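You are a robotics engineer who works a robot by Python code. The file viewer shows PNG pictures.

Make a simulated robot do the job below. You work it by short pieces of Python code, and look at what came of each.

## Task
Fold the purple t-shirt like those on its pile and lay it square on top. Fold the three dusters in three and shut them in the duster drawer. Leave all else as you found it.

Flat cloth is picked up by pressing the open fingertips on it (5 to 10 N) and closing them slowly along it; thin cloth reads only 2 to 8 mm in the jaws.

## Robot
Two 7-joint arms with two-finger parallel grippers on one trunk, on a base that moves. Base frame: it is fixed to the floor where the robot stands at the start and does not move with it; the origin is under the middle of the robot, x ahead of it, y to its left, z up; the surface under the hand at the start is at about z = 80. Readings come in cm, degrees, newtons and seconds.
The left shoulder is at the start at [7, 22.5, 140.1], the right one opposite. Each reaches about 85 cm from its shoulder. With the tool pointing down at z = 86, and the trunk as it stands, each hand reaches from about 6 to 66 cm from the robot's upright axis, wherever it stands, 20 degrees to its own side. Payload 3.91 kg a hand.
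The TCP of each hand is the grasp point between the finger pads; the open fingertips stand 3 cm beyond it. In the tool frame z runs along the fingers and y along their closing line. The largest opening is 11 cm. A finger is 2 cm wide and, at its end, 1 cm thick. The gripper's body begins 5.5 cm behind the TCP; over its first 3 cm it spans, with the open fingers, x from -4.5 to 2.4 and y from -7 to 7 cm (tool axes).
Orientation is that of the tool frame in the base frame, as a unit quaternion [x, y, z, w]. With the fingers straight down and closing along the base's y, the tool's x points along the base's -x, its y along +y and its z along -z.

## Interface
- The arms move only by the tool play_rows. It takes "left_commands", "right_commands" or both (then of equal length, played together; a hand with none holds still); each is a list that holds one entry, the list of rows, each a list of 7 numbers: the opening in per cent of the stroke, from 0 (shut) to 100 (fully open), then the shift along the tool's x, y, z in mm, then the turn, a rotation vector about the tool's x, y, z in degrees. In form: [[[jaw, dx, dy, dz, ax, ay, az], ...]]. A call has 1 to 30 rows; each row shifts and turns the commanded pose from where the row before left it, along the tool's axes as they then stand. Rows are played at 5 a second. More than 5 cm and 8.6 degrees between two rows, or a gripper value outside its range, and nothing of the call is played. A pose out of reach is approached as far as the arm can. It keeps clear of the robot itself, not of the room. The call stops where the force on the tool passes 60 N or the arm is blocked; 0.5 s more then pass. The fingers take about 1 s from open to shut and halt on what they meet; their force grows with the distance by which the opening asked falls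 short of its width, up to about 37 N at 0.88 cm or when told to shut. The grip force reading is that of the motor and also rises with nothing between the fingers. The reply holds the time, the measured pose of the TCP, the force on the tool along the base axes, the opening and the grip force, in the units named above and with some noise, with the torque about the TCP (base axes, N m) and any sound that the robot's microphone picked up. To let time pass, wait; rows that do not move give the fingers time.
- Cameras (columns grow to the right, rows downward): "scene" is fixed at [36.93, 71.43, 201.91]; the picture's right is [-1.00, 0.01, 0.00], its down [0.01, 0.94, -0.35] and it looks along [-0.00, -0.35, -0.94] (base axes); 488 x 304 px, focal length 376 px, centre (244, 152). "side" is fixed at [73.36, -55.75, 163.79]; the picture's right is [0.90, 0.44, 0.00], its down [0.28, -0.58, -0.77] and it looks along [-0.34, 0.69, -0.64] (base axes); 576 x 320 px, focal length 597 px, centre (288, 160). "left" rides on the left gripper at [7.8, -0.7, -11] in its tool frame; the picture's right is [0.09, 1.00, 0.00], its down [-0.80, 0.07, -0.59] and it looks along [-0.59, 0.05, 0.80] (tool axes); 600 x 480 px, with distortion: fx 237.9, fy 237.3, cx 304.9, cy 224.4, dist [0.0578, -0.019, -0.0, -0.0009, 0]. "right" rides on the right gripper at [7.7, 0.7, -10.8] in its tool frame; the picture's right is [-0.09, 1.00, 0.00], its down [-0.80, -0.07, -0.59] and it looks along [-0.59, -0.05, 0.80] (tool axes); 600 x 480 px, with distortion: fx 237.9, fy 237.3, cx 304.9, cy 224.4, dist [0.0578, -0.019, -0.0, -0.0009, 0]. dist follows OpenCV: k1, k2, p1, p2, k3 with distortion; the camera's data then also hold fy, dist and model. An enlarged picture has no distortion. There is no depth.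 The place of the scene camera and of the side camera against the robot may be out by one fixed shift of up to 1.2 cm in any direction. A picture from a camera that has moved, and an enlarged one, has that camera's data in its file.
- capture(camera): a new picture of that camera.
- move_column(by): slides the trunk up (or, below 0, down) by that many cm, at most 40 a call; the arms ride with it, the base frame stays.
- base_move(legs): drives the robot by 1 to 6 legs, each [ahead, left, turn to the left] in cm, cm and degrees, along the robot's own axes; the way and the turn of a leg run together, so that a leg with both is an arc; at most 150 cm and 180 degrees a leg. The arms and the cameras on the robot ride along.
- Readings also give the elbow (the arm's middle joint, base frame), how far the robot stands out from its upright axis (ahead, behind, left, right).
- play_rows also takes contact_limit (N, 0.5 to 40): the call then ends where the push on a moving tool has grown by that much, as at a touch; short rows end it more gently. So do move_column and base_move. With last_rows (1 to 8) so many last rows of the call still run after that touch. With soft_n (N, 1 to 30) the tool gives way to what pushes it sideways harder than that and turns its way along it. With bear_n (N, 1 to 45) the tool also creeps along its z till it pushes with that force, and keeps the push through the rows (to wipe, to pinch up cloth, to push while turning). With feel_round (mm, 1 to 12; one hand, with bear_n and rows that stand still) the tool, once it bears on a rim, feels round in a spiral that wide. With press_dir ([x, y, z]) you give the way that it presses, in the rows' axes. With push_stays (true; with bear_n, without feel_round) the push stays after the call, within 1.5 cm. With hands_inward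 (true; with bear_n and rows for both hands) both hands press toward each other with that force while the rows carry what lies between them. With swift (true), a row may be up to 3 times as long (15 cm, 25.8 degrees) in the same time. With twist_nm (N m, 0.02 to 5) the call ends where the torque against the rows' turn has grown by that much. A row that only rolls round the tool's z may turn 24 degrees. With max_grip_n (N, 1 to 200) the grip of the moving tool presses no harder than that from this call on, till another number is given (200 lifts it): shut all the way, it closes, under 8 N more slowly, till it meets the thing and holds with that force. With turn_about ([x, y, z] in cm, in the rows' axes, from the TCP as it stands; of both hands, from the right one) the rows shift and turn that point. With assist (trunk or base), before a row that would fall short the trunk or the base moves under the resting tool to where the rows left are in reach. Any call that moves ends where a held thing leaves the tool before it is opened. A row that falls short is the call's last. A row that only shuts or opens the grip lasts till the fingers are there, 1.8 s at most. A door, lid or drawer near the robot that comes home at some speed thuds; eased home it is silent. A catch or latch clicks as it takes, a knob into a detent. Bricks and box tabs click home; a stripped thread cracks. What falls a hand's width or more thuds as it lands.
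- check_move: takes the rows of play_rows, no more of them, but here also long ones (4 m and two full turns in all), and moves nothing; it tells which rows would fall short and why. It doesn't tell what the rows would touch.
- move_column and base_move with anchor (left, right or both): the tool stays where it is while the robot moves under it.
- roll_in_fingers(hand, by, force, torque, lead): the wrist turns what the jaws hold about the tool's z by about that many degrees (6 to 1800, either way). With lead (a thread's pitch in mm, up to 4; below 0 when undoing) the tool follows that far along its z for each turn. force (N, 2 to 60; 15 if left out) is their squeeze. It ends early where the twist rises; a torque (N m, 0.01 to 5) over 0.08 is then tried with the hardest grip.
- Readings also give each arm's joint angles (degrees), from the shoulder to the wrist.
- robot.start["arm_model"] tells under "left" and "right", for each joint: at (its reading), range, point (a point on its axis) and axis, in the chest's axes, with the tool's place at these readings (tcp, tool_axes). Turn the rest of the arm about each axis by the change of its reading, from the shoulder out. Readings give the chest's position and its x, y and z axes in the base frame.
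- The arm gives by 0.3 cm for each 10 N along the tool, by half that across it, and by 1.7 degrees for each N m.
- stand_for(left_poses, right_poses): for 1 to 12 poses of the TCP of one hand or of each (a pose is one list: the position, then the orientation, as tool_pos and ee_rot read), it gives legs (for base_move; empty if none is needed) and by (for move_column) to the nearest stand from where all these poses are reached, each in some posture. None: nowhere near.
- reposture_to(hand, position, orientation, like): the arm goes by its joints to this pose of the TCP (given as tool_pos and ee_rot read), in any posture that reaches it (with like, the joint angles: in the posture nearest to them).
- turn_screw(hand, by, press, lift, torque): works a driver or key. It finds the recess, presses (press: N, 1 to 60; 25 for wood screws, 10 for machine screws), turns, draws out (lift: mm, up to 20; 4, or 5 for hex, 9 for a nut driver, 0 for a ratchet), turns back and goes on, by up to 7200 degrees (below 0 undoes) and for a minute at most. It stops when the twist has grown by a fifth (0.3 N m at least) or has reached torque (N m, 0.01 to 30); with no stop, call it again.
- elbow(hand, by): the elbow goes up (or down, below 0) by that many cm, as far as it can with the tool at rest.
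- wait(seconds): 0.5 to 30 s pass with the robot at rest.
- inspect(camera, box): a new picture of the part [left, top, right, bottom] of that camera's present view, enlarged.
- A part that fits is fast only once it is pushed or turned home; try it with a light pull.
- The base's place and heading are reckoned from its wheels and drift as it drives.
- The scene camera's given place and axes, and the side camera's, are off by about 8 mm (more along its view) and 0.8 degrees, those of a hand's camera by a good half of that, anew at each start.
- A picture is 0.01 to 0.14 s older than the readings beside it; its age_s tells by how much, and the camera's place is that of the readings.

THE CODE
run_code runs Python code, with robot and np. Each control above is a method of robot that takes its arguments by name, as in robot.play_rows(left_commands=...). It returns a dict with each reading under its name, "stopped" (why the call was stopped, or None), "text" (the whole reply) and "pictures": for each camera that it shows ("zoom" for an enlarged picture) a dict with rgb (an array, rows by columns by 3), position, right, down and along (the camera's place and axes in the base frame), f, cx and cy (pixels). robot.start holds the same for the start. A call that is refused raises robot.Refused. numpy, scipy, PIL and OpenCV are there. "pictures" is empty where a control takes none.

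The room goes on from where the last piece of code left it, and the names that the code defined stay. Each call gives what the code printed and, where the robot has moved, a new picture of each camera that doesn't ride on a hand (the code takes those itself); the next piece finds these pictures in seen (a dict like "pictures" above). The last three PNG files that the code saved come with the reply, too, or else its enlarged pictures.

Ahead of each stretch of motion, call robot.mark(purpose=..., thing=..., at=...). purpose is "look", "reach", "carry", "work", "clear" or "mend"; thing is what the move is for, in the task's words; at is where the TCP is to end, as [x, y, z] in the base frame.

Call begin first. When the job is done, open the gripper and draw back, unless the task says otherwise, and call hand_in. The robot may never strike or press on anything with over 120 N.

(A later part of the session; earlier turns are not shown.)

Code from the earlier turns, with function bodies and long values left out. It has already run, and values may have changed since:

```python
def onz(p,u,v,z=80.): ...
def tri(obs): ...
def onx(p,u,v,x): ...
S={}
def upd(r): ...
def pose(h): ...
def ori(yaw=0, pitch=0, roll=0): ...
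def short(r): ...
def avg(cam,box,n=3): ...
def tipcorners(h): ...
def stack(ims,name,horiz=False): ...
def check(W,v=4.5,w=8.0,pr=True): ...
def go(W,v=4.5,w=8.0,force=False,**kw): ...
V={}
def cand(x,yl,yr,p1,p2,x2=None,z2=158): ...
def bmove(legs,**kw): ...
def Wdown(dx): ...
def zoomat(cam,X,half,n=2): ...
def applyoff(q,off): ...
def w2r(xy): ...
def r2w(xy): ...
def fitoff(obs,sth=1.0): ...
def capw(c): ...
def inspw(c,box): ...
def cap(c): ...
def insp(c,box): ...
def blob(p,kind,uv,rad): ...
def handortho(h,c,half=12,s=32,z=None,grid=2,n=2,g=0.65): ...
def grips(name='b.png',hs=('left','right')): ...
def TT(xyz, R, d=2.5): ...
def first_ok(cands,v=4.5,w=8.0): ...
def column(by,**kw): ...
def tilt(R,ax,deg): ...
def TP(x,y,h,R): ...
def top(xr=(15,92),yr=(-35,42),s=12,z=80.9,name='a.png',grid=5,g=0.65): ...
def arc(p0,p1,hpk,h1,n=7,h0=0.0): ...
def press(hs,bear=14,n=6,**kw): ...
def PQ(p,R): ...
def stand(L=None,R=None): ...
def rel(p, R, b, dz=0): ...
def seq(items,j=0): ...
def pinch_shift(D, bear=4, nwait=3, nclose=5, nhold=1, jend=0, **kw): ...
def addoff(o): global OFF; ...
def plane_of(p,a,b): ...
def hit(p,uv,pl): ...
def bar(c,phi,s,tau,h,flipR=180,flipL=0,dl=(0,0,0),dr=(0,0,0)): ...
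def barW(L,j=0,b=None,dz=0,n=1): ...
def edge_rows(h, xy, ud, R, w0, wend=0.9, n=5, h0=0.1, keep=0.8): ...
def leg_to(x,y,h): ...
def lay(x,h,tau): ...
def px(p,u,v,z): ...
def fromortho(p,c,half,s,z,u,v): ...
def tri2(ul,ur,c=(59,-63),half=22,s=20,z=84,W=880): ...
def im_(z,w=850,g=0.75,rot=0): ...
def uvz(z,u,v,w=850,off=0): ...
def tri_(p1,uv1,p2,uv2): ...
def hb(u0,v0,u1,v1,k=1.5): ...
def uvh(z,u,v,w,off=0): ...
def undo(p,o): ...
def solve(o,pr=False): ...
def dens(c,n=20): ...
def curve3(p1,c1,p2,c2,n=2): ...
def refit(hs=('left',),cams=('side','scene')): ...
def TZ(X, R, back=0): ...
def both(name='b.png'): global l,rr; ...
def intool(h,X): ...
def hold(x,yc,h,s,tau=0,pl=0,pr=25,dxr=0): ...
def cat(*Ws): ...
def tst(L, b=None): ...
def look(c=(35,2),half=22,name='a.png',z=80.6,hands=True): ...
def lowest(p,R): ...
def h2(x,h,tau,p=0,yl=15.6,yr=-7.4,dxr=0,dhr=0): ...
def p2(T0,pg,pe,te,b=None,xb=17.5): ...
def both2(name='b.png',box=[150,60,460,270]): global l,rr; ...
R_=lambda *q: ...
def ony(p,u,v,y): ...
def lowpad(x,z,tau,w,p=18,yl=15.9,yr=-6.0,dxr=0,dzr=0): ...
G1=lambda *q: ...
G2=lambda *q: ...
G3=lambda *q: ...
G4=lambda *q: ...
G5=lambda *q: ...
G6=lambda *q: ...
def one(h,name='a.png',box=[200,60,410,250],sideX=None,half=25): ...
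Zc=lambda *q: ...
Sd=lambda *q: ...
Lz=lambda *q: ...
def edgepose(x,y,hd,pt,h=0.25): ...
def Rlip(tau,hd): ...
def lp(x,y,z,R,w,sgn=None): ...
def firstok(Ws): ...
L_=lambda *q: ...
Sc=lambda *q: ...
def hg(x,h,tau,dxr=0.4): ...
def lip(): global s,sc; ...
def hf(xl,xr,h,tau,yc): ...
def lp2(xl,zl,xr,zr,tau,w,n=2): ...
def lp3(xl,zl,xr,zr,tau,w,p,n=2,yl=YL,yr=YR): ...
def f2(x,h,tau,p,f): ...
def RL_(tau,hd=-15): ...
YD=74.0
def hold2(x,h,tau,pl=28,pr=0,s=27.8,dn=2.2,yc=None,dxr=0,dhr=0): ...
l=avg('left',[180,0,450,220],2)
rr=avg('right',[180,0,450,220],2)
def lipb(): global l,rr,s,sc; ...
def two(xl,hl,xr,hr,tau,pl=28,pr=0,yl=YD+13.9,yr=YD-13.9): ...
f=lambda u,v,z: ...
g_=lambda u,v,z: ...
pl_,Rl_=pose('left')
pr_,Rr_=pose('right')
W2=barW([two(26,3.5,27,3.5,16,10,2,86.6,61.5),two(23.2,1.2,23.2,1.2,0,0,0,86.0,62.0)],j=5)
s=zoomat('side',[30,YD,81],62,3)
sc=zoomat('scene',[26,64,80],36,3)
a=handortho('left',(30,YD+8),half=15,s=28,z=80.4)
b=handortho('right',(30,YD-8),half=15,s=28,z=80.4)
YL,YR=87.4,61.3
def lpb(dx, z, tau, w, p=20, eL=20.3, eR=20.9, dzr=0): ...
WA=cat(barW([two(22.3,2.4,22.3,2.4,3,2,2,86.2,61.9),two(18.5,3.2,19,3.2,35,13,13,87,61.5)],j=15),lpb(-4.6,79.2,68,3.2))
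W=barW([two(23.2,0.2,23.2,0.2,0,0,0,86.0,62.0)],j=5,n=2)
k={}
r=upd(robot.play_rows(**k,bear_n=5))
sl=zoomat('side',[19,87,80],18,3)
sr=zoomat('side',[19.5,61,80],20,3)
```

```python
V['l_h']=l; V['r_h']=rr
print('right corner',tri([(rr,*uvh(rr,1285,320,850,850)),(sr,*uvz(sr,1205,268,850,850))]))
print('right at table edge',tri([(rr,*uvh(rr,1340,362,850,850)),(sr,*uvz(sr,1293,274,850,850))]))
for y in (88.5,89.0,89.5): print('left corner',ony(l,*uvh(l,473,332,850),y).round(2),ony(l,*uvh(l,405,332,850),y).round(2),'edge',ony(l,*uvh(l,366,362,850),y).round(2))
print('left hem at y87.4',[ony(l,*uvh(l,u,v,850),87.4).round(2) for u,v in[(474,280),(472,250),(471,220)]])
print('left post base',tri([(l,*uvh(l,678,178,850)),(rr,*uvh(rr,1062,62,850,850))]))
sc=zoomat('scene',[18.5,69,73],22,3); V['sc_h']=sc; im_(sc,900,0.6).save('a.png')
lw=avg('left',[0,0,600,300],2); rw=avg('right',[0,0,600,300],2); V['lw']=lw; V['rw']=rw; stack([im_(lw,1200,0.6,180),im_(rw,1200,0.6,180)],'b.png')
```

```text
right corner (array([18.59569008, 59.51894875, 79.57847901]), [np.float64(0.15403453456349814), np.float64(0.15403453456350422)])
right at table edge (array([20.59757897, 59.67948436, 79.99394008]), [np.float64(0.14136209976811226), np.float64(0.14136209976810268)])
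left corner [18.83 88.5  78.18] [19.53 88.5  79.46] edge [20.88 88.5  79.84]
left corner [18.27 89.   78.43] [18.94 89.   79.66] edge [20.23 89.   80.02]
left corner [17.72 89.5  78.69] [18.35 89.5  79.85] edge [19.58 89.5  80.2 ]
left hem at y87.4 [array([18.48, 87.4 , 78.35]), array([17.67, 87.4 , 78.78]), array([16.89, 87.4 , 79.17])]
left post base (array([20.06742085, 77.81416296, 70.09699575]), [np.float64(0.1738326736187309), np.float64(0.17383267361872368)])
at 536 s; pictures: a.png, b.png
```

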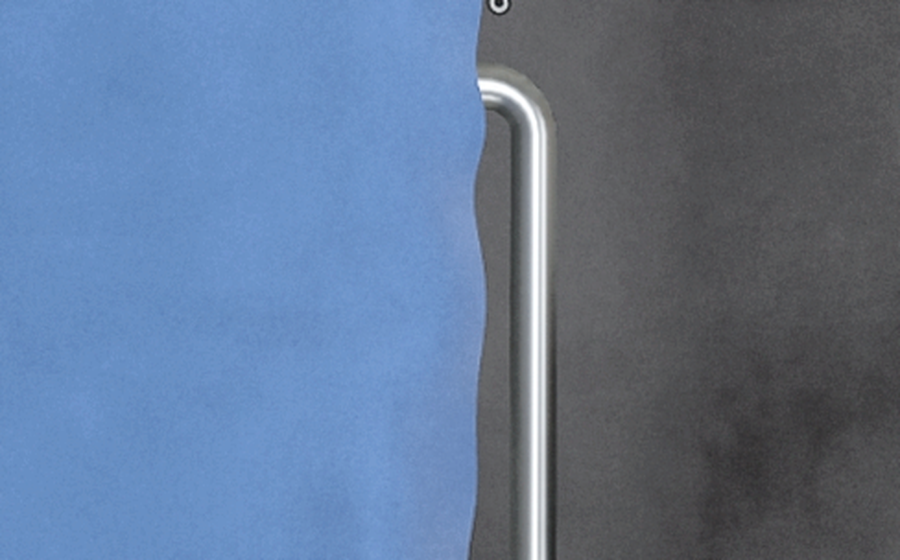

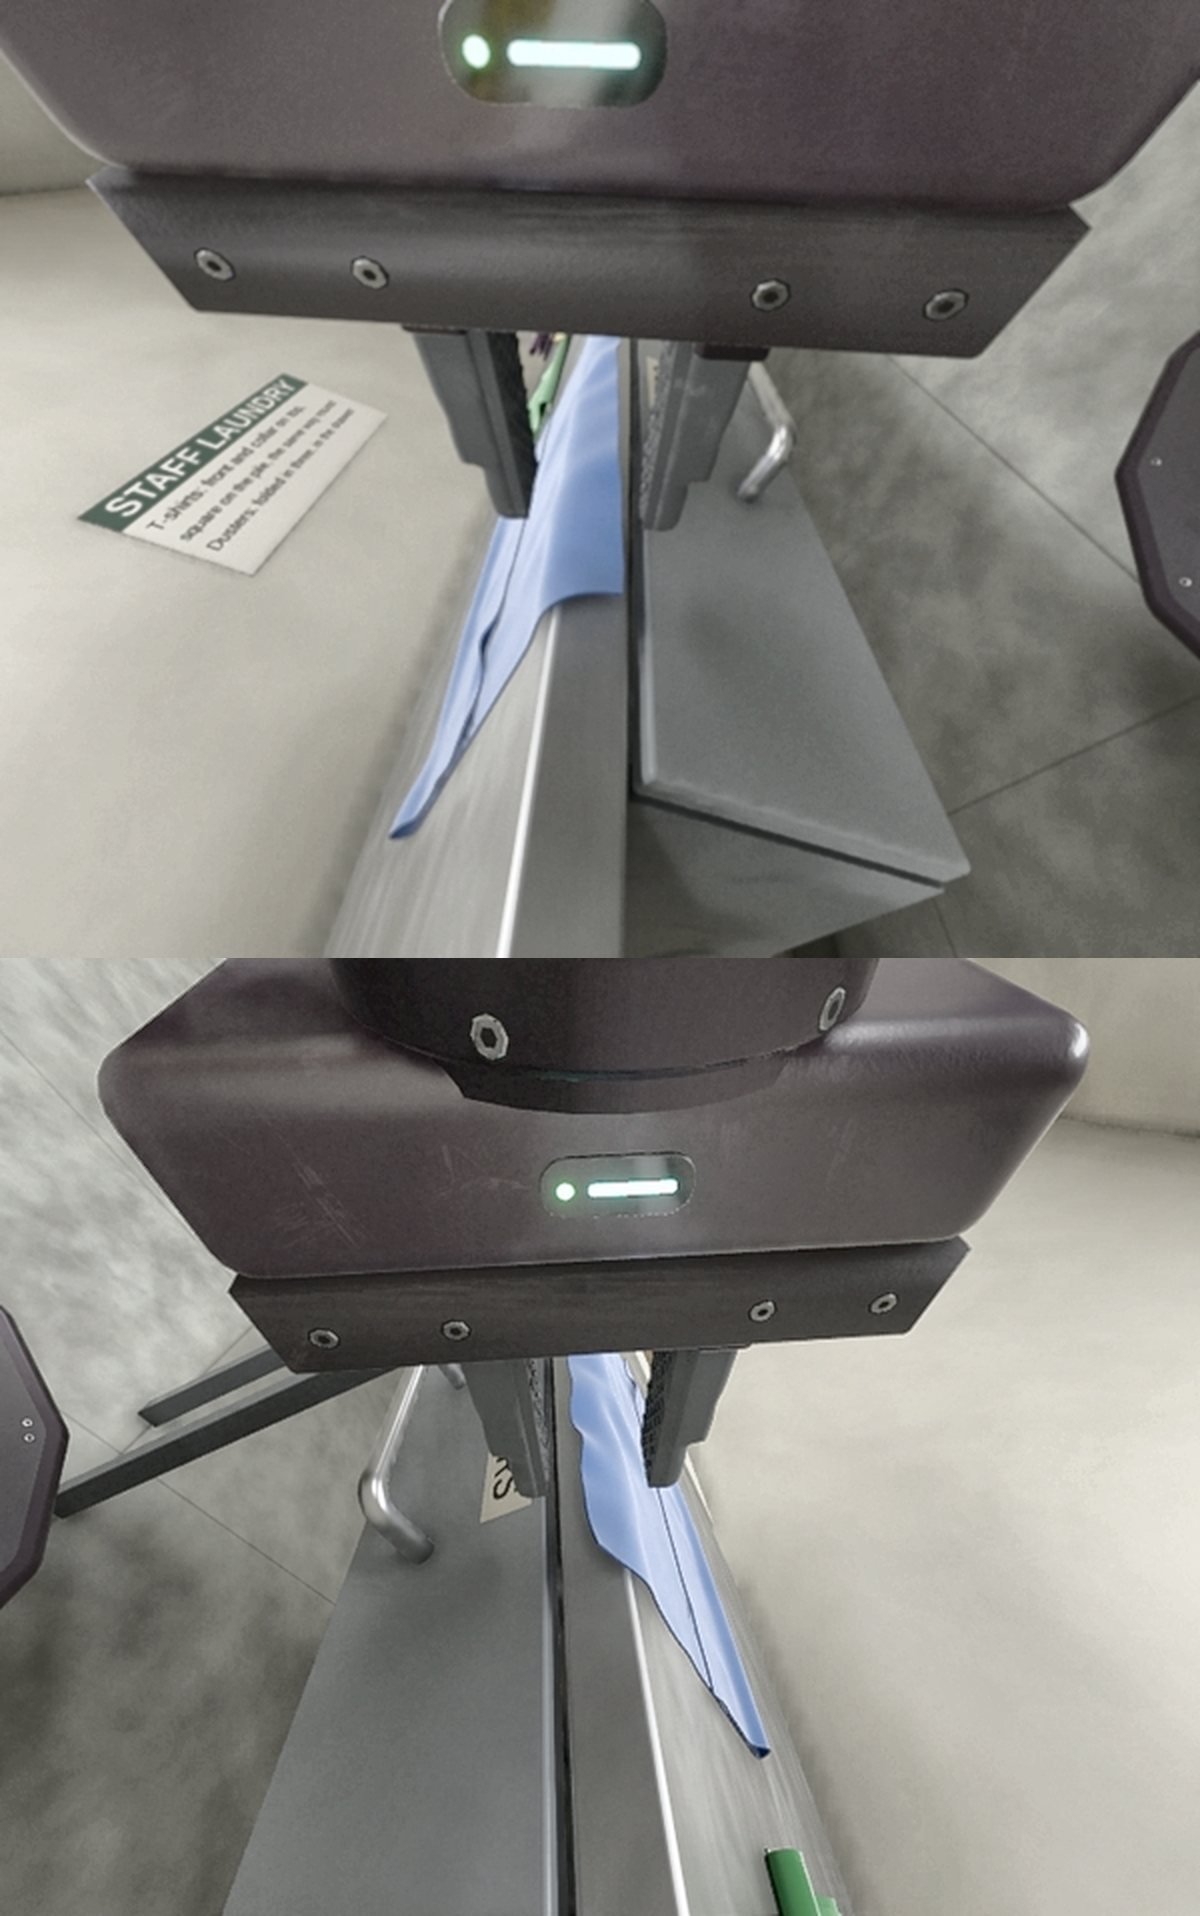

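```python
YL,YR=87.6,61.0
def lpc(xl,zl,xr,zr,tau,wl,wr,p=20):
    a=lowpad(xl,zl,tau,wl,p,YL,YR); b=lowpad(xr,zr,tau,wr,p,YL,YR); return {'left':a['left'],'right':b['right']}
W=cat(lpc(17.0,77.5,17.5,78.5,68,4.2,3.4),lpc(19.2,77.6,19.8,78.6,68,4.2,3.4),lpc(19.25,79.2,19.85,79.6,68,3.0,2.6),lpc(19.3,80.5,19.9,80.5,68,1.8,1.8))
robot.mark(purpose='reach',thing='blue duster',at=W['right'][-1][0].tolist())
go(W,v=1.0,w=8,contact_limit=10)
both2('b.png',[200,60,410,250])
sl=zoomat('side',[19,87,80],18,3); sr=zoomat('side',[19.5,61,80],20,3); stack([im_(sl,850,0.6),im_(sr,850,0.6)],'a.png',True)
```

```text
t=539.3 stopped=None
  l p=[16.95, 88.6, 82.33] z^=[0.87, -0.34, -0.36] F=[0.2, 2.3, -0.1] w=2.68 gf=0.0 J=[-6.5, 37.7, -97.2, 75.3, 72.5, 5.1, -36.0]
  r p=[17.55, 59.92, 82.34] z^=[0.87, 0.35, -0.36] F=[0.4, -0.4, 0.4] w=1.98 gf=0.4 J=[-7.8, 36.3, -94.1, 75.8, 70.5, 5.7, -37.9]
  TEXT: left joints allow a turn about the tool's z of: [140.0, -280.0] | right joints allow a turn about the tool's z of: [280.0, -140.0]
at 540 s; pictures: scene, side, b.png, a.png
```

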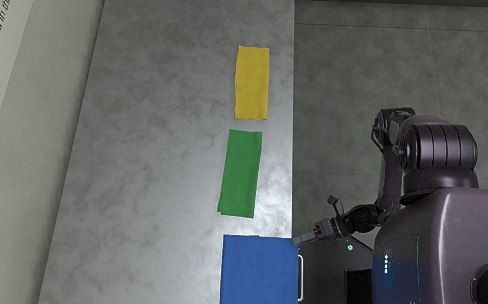

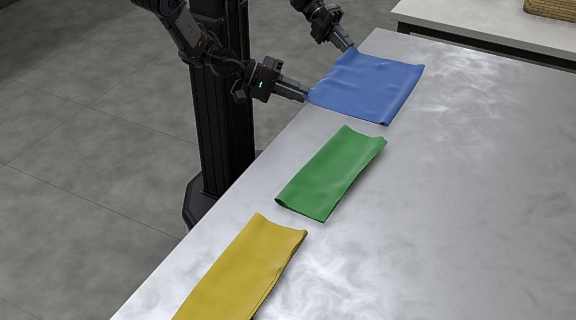

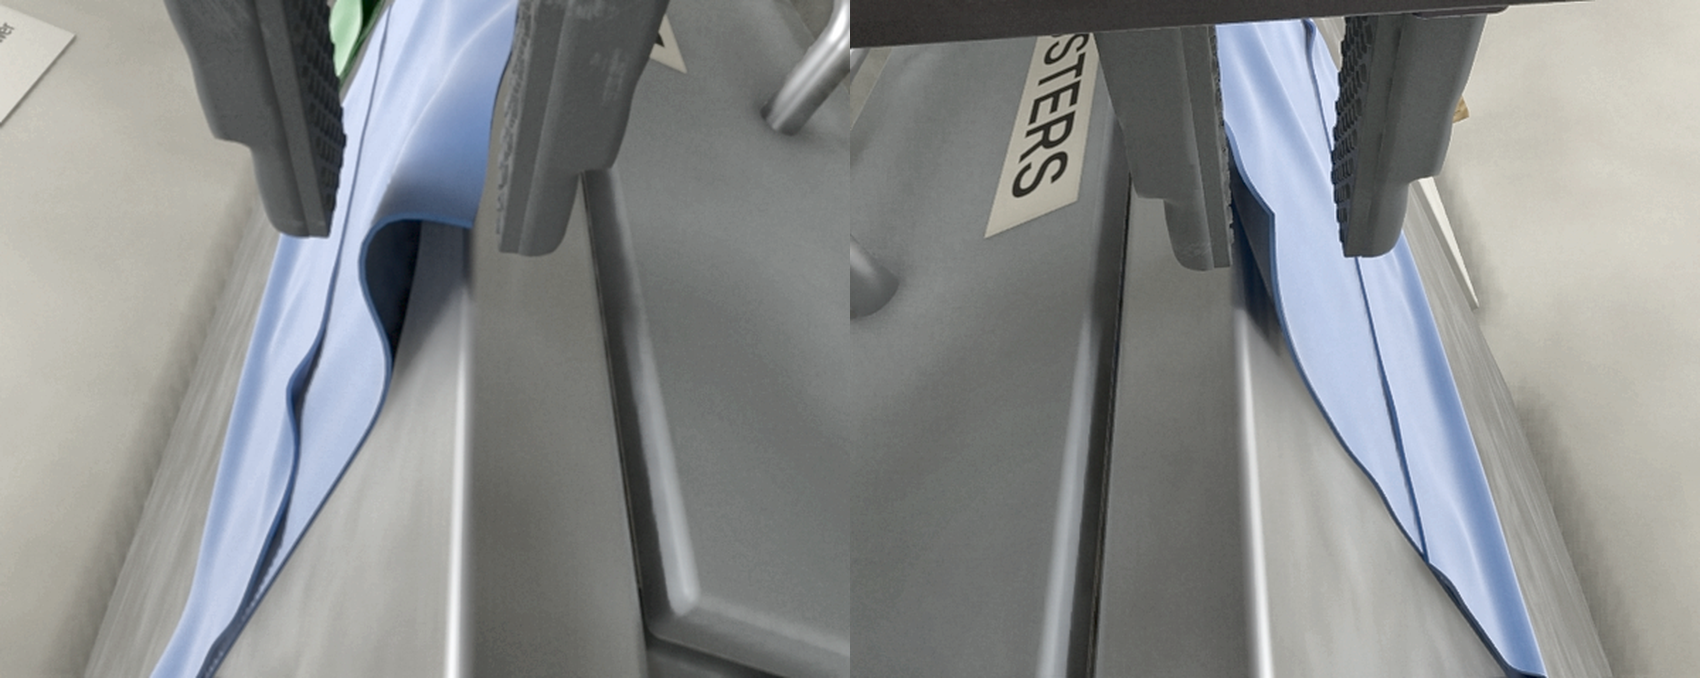

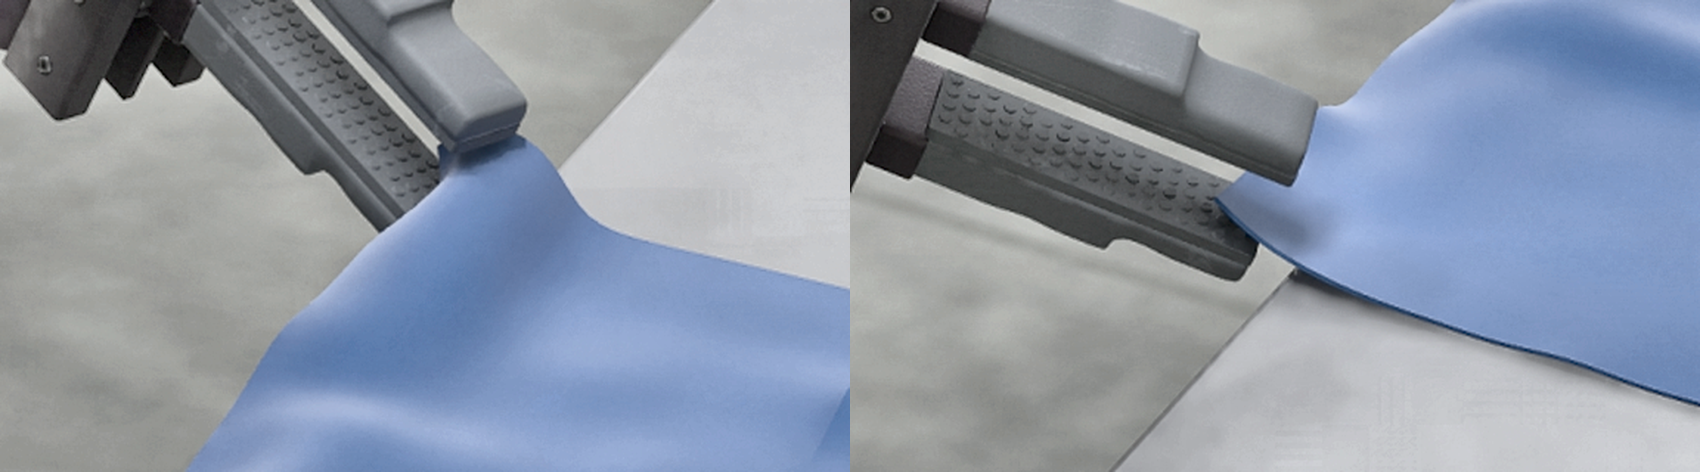

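```python
print('right corner',intool('right',tri([(rr,*uvh(rr,1272,213,850,850)),(sr,*uvz(sr,1215,200,850,850))])[0]).round(2))
for u,v in [(472,228),(430,220),(390,220),(365,250),(375,310),(388,380)]:
    X=ony(l,*uvh(l,u,v,850),89.0); print(X.round(2),intool('left',X).round(2))
sl=zoomat('side',[19.5,88,81.5],9,4); lz=zoomat('left',[19.5,88,81.5],60,3); stack([im_(sl,850,0.6),im_(lz,850,0.6,180)],'a.png',True)
```

```text
right corner [ 1.07  0.33 -1.7 ]
[18.62 89.   80.56] [ 1.13 -1.01 -1.05]
[18.78 89.   81.24] [ 1.1  -0.32 -1.16]
[19.08 89.   81.83] [ 1.12  0.34 -1.11]
[19.9  89.   81.95] [ 1.37  0.76 -0.44]
[21.18 89.   81.26] [1.86 0.6  0.92]
[22.85 89.   80.33] [2.51 0.37 2.7 ]
at 540 s; pictures: a.png
```

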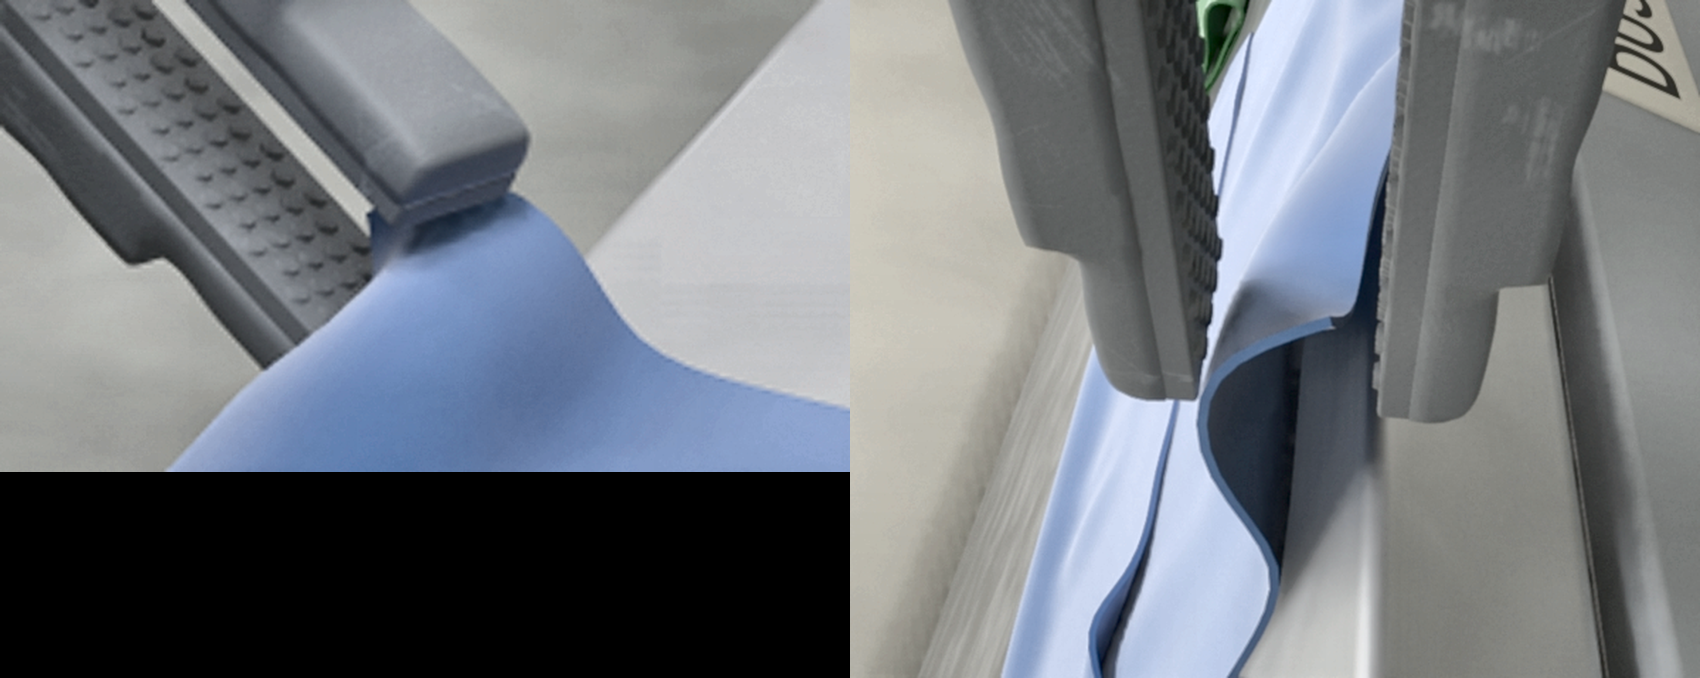

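```python
W=lpc(19.3,80.6,19.9,80.6,68,0.2,0.2)
W={h:[W[h][0][:2]+(0,5),W[h][0][:2]+(0,4)] for h in W}
robot.mark(purpose='reach',thing='blue duster',at=W['right'][-1][0].tolist())
go(W,max_grip_n=14)
both2('b.png',[200,60,410,250])
s=zoomat('side',[30,YD,81],62,3); sc=zoomat('scene',[29,64,80],42,3); stack([im_(s,1000,0.6),im_(sc,700,0.6)],'a.png',True)
```

```text
t=541.9 stopped=None
  l p=[16.7, 88.64, 81.8] z^=[0.87, -0.34, -0.35] F=[0.6, 0.2, -0.3] w=0.2 gf=15.6 J=[-8.5, 36.6, -94.3, 73.3, 71.6, 7.2, -35.4]
  r p=[17.38, 60.0, 81.75] z^=[0.87, 0.34, -0.35] F=[0.4, 0.7, 0.0] w=0.2 gf=14.2 J=[-8.5, 34.7, -93.4, 73.2, 70.9, 6.3, -37.0]
  TEXT: left joints allow a turn about the tool's z of: [140.0, -280.0] | right joints allow a turn about the tool's z of: [280.0, -140.0]
at 542 s; pictures: scene, side, b.png, a.png
```

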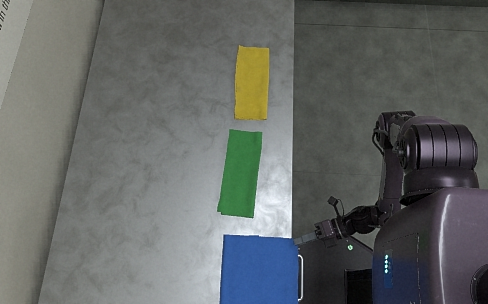

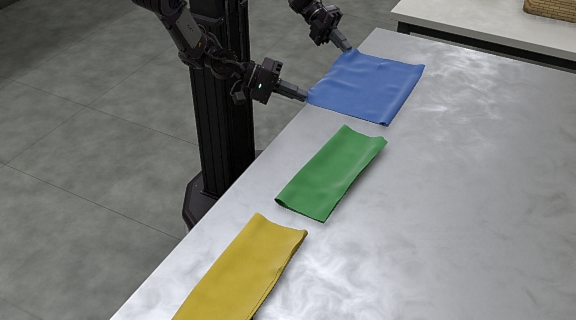

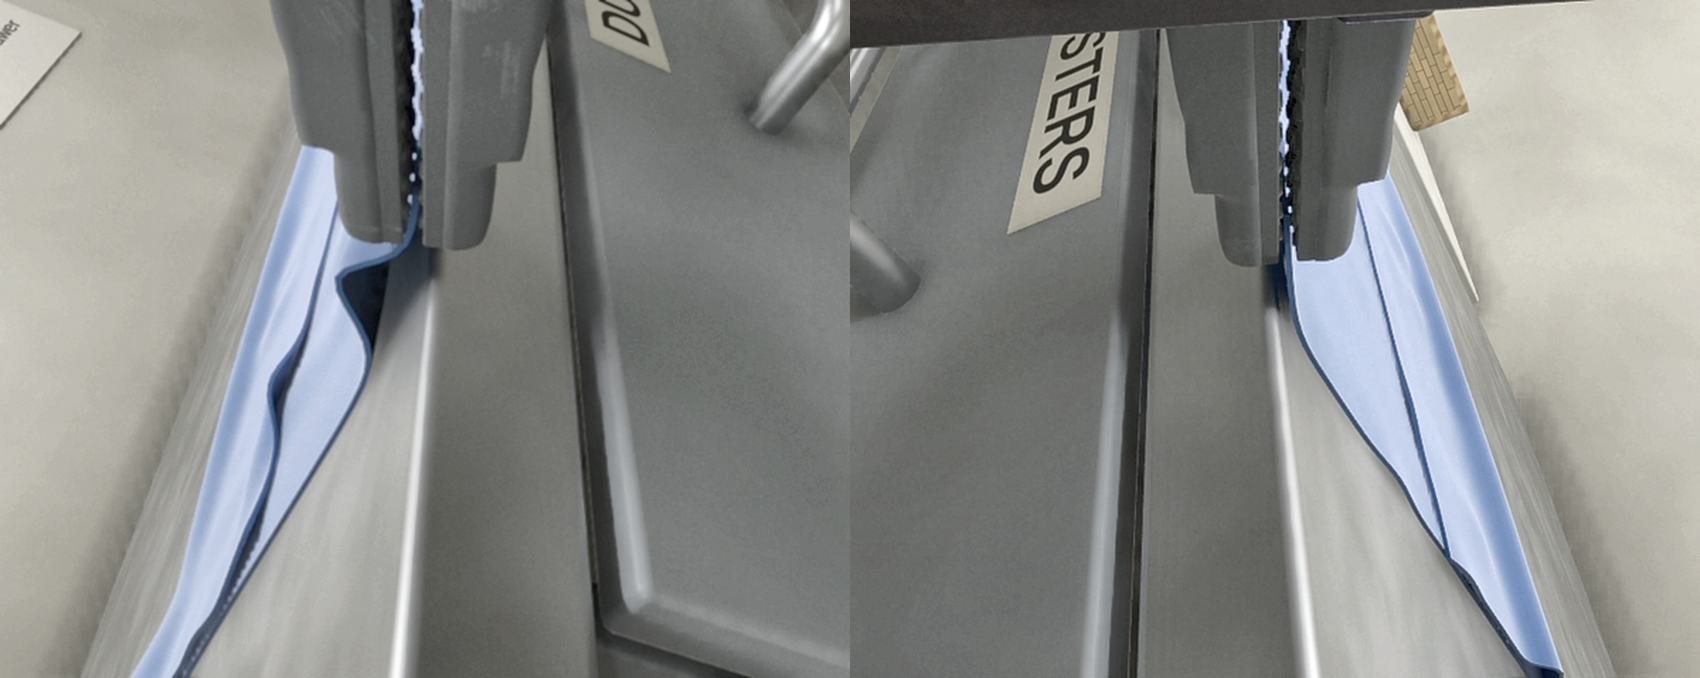

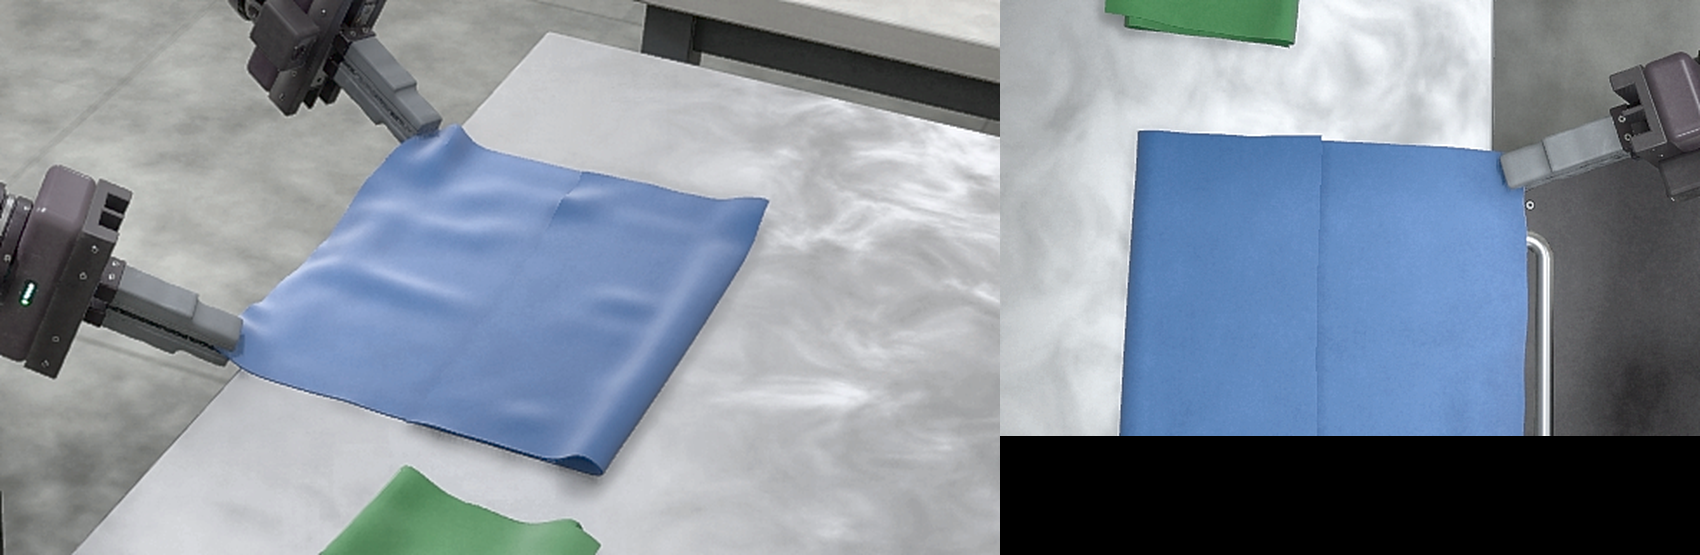

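```python
f=lambda u,v,z: onz(sc,*uvz(sc,u,v,700,1000),z=z).round(2)
print('near',f(1526,230,80.3),f(1522,430,80.3)); print('flap',f(1321,137,80.6),f(1317,430,80.6)); print('crease',f(1139,132,80.8),f(1120,430,80.8)); print('table edge',f(1492,100,80.2))
g_=lambda u,v,z: onz(s,*uvz(s,u,v,1000),z=z).round(2)
print('side: crease',g_(604,472,80.7),g_(769,200,81.3),g_(752,245,80.9),'flap',g_(410,422,80.4),g_(582,172,80.6))
print(tipcorners('right').mean((0,1)).round(2),tipcorners('left').mean((0,1)).round(2))
```

```text
near [18.44 64.19 80.3 ] [18.64 75.47 80.3 ]
flap [30.95 59.35 80.6 ] [30.55 76.07 80.6 ]
crease [42.04 59.62 80.8 ] [41.97 76.66 80.8 ]
table edge [20.53 56.54 80.2 ]
side: crease [41.98 59.44 80.7 ] [40.95 89.35 81.3 ] [41.55 84.58 80.9 ] flap [31.03 59.12 80.4 ] [29.5  88.25 80.6 ]
[20.   61.01 80.7 ] [19.32 87.62 80.74]
at 542 s; pictures: none, as the robot has not moved
```

```python
def t2(x,h,tau,p,dl=-0.8): return two(x+dl,h,x,h,tau,p,p,87.75,60.9)
F2=[t2(20.9,3.4,55,20,-1.0),t2(23.8,7.0,35,20,-1.1),t2(28.2,9.1,15,19,-1.1),t2(33.2,8.9,-3,18,-1.0),t2(37.6,6.2,-18,18,-0.9),t2(40.3,2.3,-27,18,-0.7)]
W=barW(F2,n=3)
robot.mark(purpose='work',thing='blue duster',at=W['right'][-1][0].tolist())
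go(W,v=1.8,w=7)
s=zoomat('side',[35,YD,81],62,3); sc=zoomat('scene',[35,64,80],36,3); stack([im_(s,1000,0.6),im_(sc,700,0.6)],'a.png',True)
both2('b.png',[170,20,440,250])
```

```text
t=547.1 stopped=None
  l p=[41.25, 88.62, 85.01] z^=[-0.43, -0.3, -0.85] F=[-0.2, -0.8, 2.4] w=0.2 gf=15.2 J=[58.2, 9.7, -96.6, 24.6, -77.2, 21.5, 16.4]
  r p=[41.97, 60.09, 84.97] z^=[-0.43, 0.31, -0.85] F=[-2.2, 0.6, 0.2] w=0.2 gf=14.5 J=[59.0, 3.8, -104.4, 17.2, -76.0, 29.9, 16.9]
  TEXT: left joints allow a turn about the tool's z of: [230.0, -160.0] | right joints allow a turn about the tool's z of: [160.0, -240.0]
at 547 s; pictures: scene, side, a.png, b.png
```

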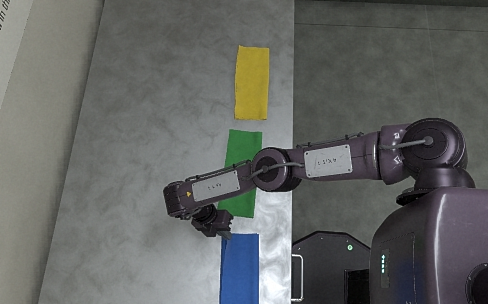

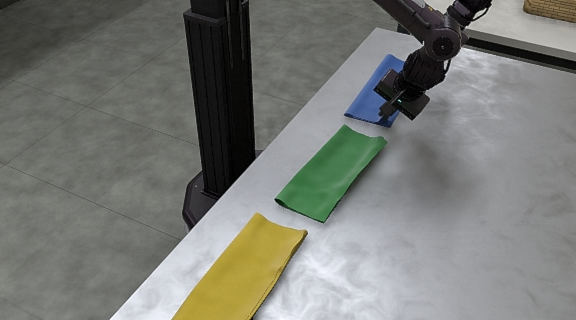

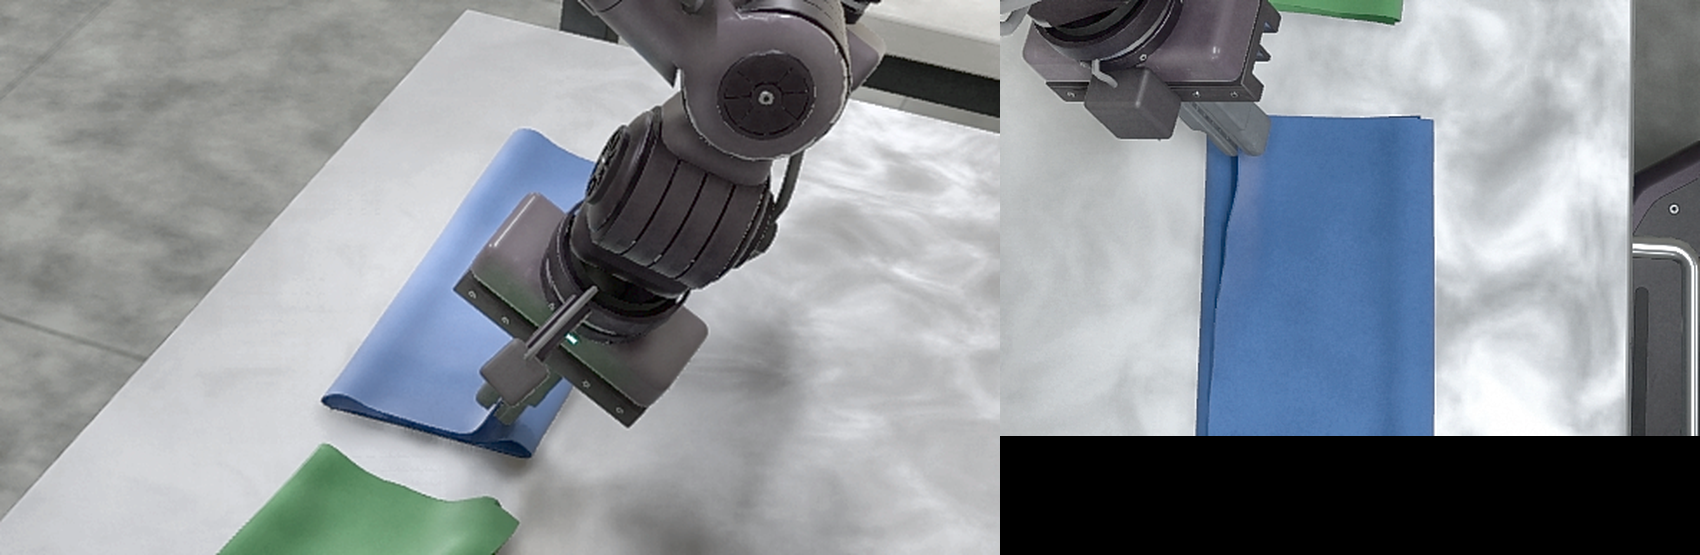

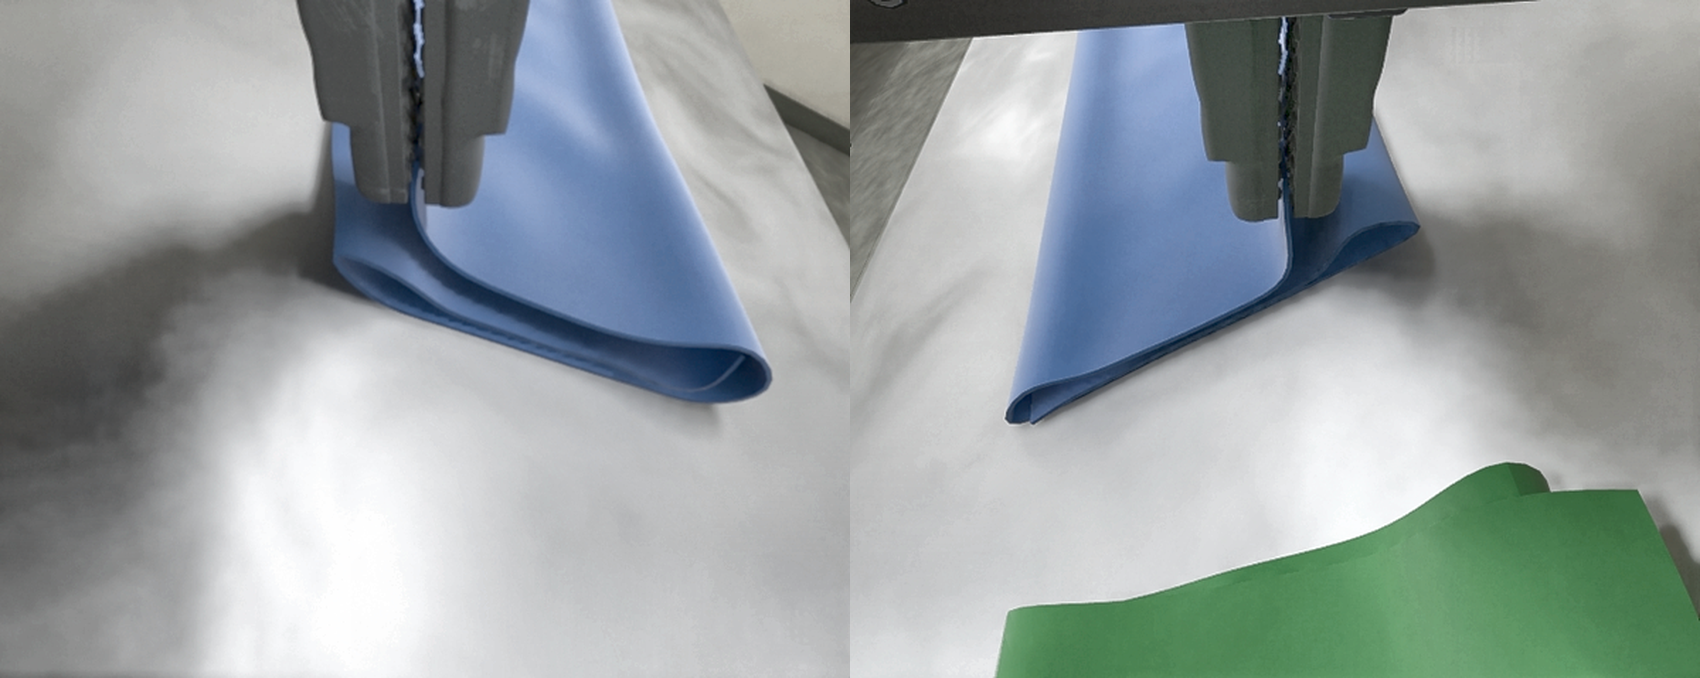

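```python
BG=(-11.0,39.5,0.0)   # stand for the green strip and for pulling the drawer
pl_,Rl_=pose('left'); pr_,Rr_=pose('right')
W={'left':[(pl_+[0.2,0,-0.2],Rl_,14,4),(pl_+[0.2,0,0]-Rl_.apply([0,0,1.8]),Rl_,18,2),(pl_+[0,0,1.5]-Rl_.apply([0,0,4.5]),Rl_,22,2)],
   'right':[(pr_+[0.1,0,-0.2],Rr_,14,4),(pr_+[0.1,0,0]-Rr_.apply([0,0,1.8]),Rr_,18,2),(pr_+[0,0,1.5]-Rr_.apply([0,0,4.5]),Rr_,22,2)]}
robot.mark(purpose='clear',thing='blue duster',at=W['right'][-1][0].tolist())
go(W,v=2.5)
s=zoomat('side',[35,YD,81],62,3); sc=zoomat('scene',[35,64,80],36,3); stack([im_(s,1000,0.6),im_(sc,700,0.6)],'a.png',True)
a=handortho('left',(36,YD+8),half=14,s=30,z=80.9); b=handortho('right',(36,YD-8),half=14,s=30,z=80.9); stack([a,b],'b.png',True)
# handle from the earlier pictures
lh,rh,sh=V['l_h'],V['r_h'],V['sc_h']
print('right bend',tri([(rh,*uvh(rh,928,240,850,850)),(sh,*uvz(sh,524,100,900))]))
print('right post',tri([(rh,*uvh(rh,985,318,850,850)),(sh,*uvz(sh,440,88,900))]))
for uv in [(930,190),(955,120),(985,45)]:
    print('bar',min((tri([(rh,*uvh(rh,*uv,850,850)),(sh,*uvz(sh,534,v,900))]) for v in range(120,560,4)),key=lambda t:t[1][0])[0].round(2))
for uv in [(725,50),(700,10)]:
    print('bar L',min((tri([(lh,*uvh(lh,*uv,850)),(sh,*uvz(sh,534,v,900))]) for v in range(120,760,4)),key=lambda t:t[1][0])[0].round(2))
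lw=V['lw']; print('front corners',[onx(lw,*uvh(lw,u,v,1200),20.1).round(1) for u,v in[(650,782),(968,872)]])
```

```text
t=550.4 stopped=None
  l p=[42.9, 90.04, 90.44] z^=[-0.43, -0.31, -0.85] F=[0.7, -2.1, 1.0] w=2.42 gf=0.0 J=[69.4, 19.5, -109.5, 46.0, -72.1, 31.8, 30.4]
  r p=[43.54, 58.71, 90.54] z^=[-0.43, 0.31, -0.85] F=[-2.1, -1.6, -2.7] w=2.4 gf=0.0 J=[69.9, 16.9, -110.9, 44.1, -71.4, 33.5, 31.6]
  TEXT: left joints allow a turn about the tool's z of: [230.0, -150.0] | right joints allow a turn about the tool's z of: [150.0, -230.0]
right bend (array([16.52949716, 64.13629555, 70.92732558]), [np.float64(0.24169986788105915), np.float64(0.24169986788106215)])
right post (array([18.91716908, 63.74688609, 70.95752433]), [np.float64(0.5032547662452567), np.float64(0.5032547662452694)])
bar [16.09 65.18 71.04]
bar [16.06 68.29 70.87]
bar [16.05 72.63 70.73]
bar L [15.96 75.15 70.08]
bar L [15.99 72.33 70.36]
front corners [array([20.1, 93.4, 76.6]), array([20.1, 93.4, 65.5])]
at 550 s; pictures: scene, side, a.png, b.png
```

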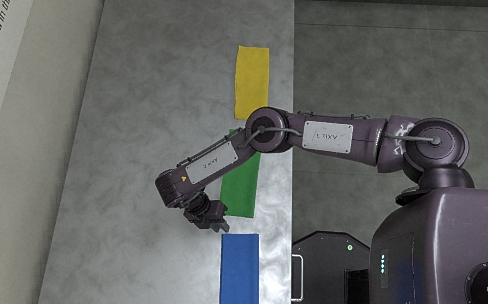

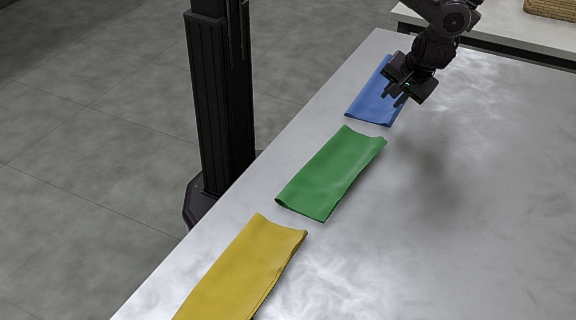

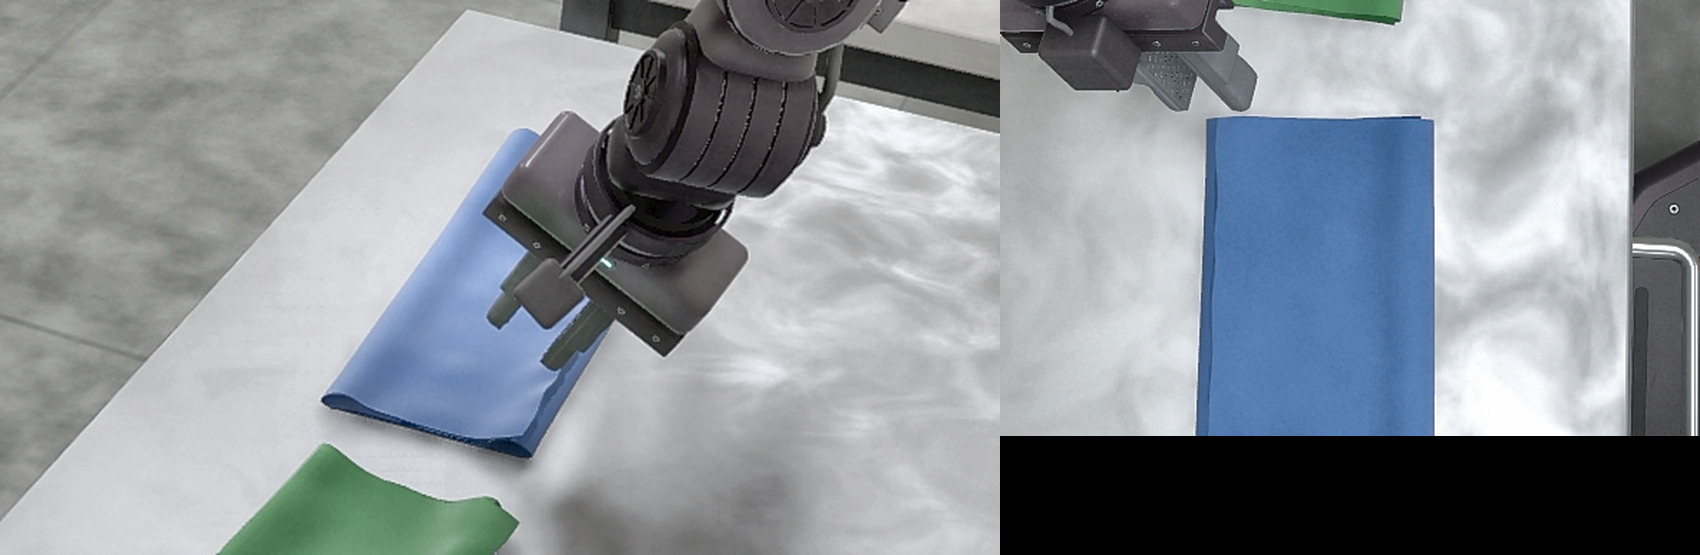

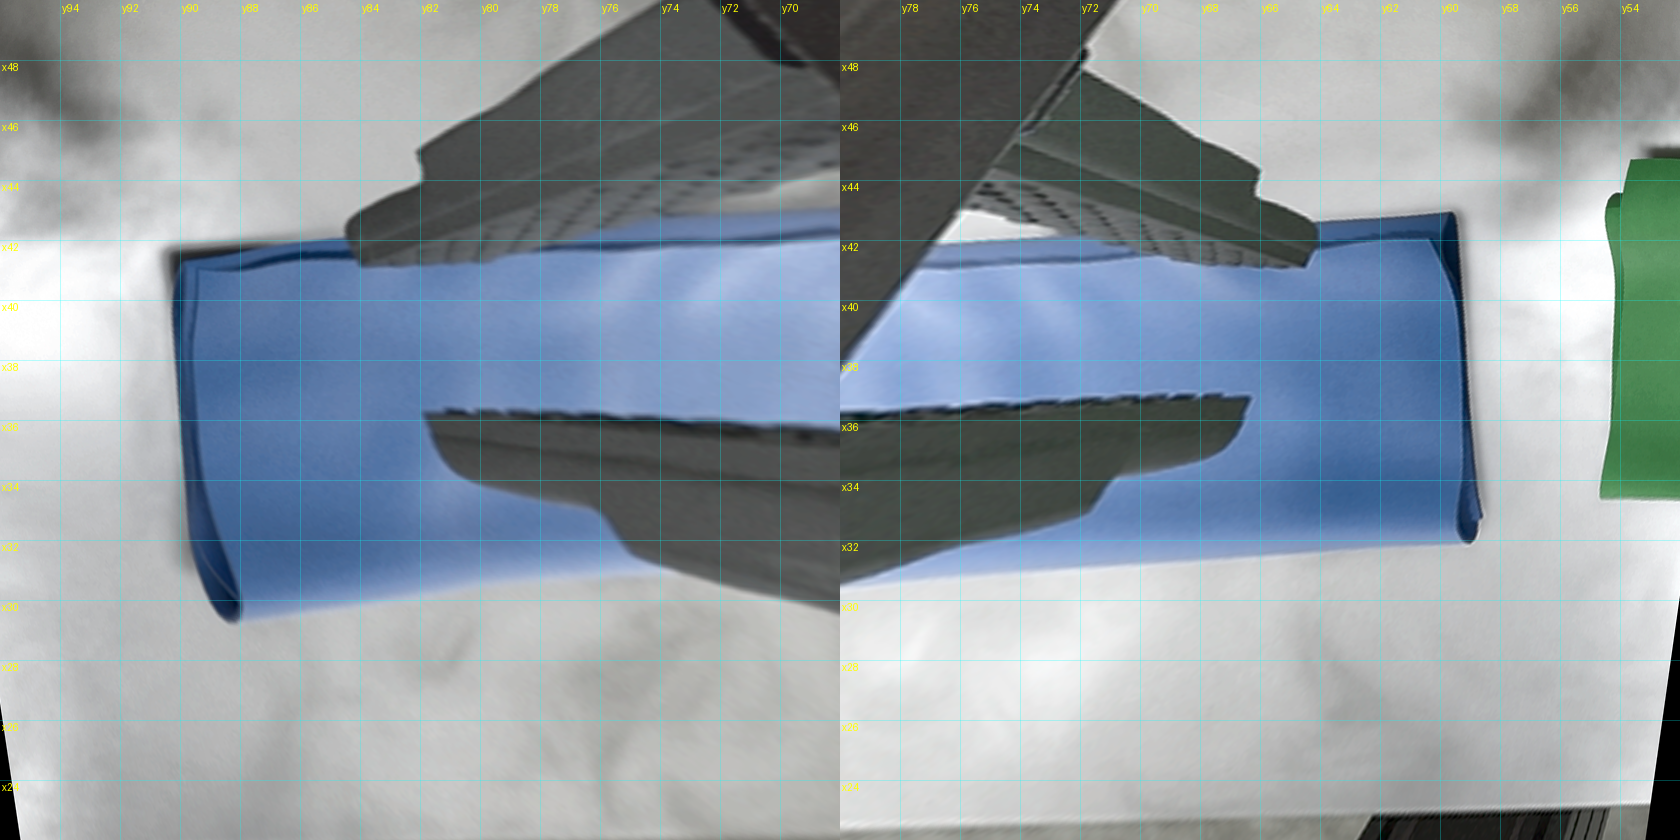

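```python
def hpose(x,tau,p,y=71.0,z=70.7,deep=1.6,back=0):
    R=tilt(ori(-90,p),[0,-1,0],tau); return np.array([x,y,z])-R.apply([0,0,3-deep+back]),R
for b in [(-11,39.5,0),(-11,43,0)]:
  for tau,p in [(45,0),(55,0),(55,15),(68,0),(68,20),(80,10)]:
    L=[hpose(16.2,tau,p,back=14),hpose(16.2,tau,p),hpose(0,tau,p),hpose(-16,tau,p)]
    W={'left':[rel(*q,b)+(30,) for q in L]}
    print(b,tau,p,check(W,pr=False))
print(S['robot x, y, heading'],S['chest position'],[ (k,S[k]) for k in S if 'stands' in k])
```

```text
(-11, 39.5, 0) 45 0 True
(-11, 39.5, 0) 55 0 True
(-11, 39.5, 0) 55 15 True
(-11, 39.5, 0) 68 0 False
(-11, 39.5, 0) 68 20 False
(-11, 39.5, 0) 80 10 False
(-11, 43, 0) 45 0 True
(-11, 43, 0) 55 0 True
(-11, 43, 0) 55 15 True
(-11, 43, 0) 68 0 False
(-11, 43, 0) 68 20 False
(-11, 43, 0) 80 10 False
[-3.86, 73.4, -0.1] [-3.22, 73.51, 140.01] [('stands out', [63.0, 26.0, 38.0, 37.0])]
at 550 s; pictures: scene, side
```

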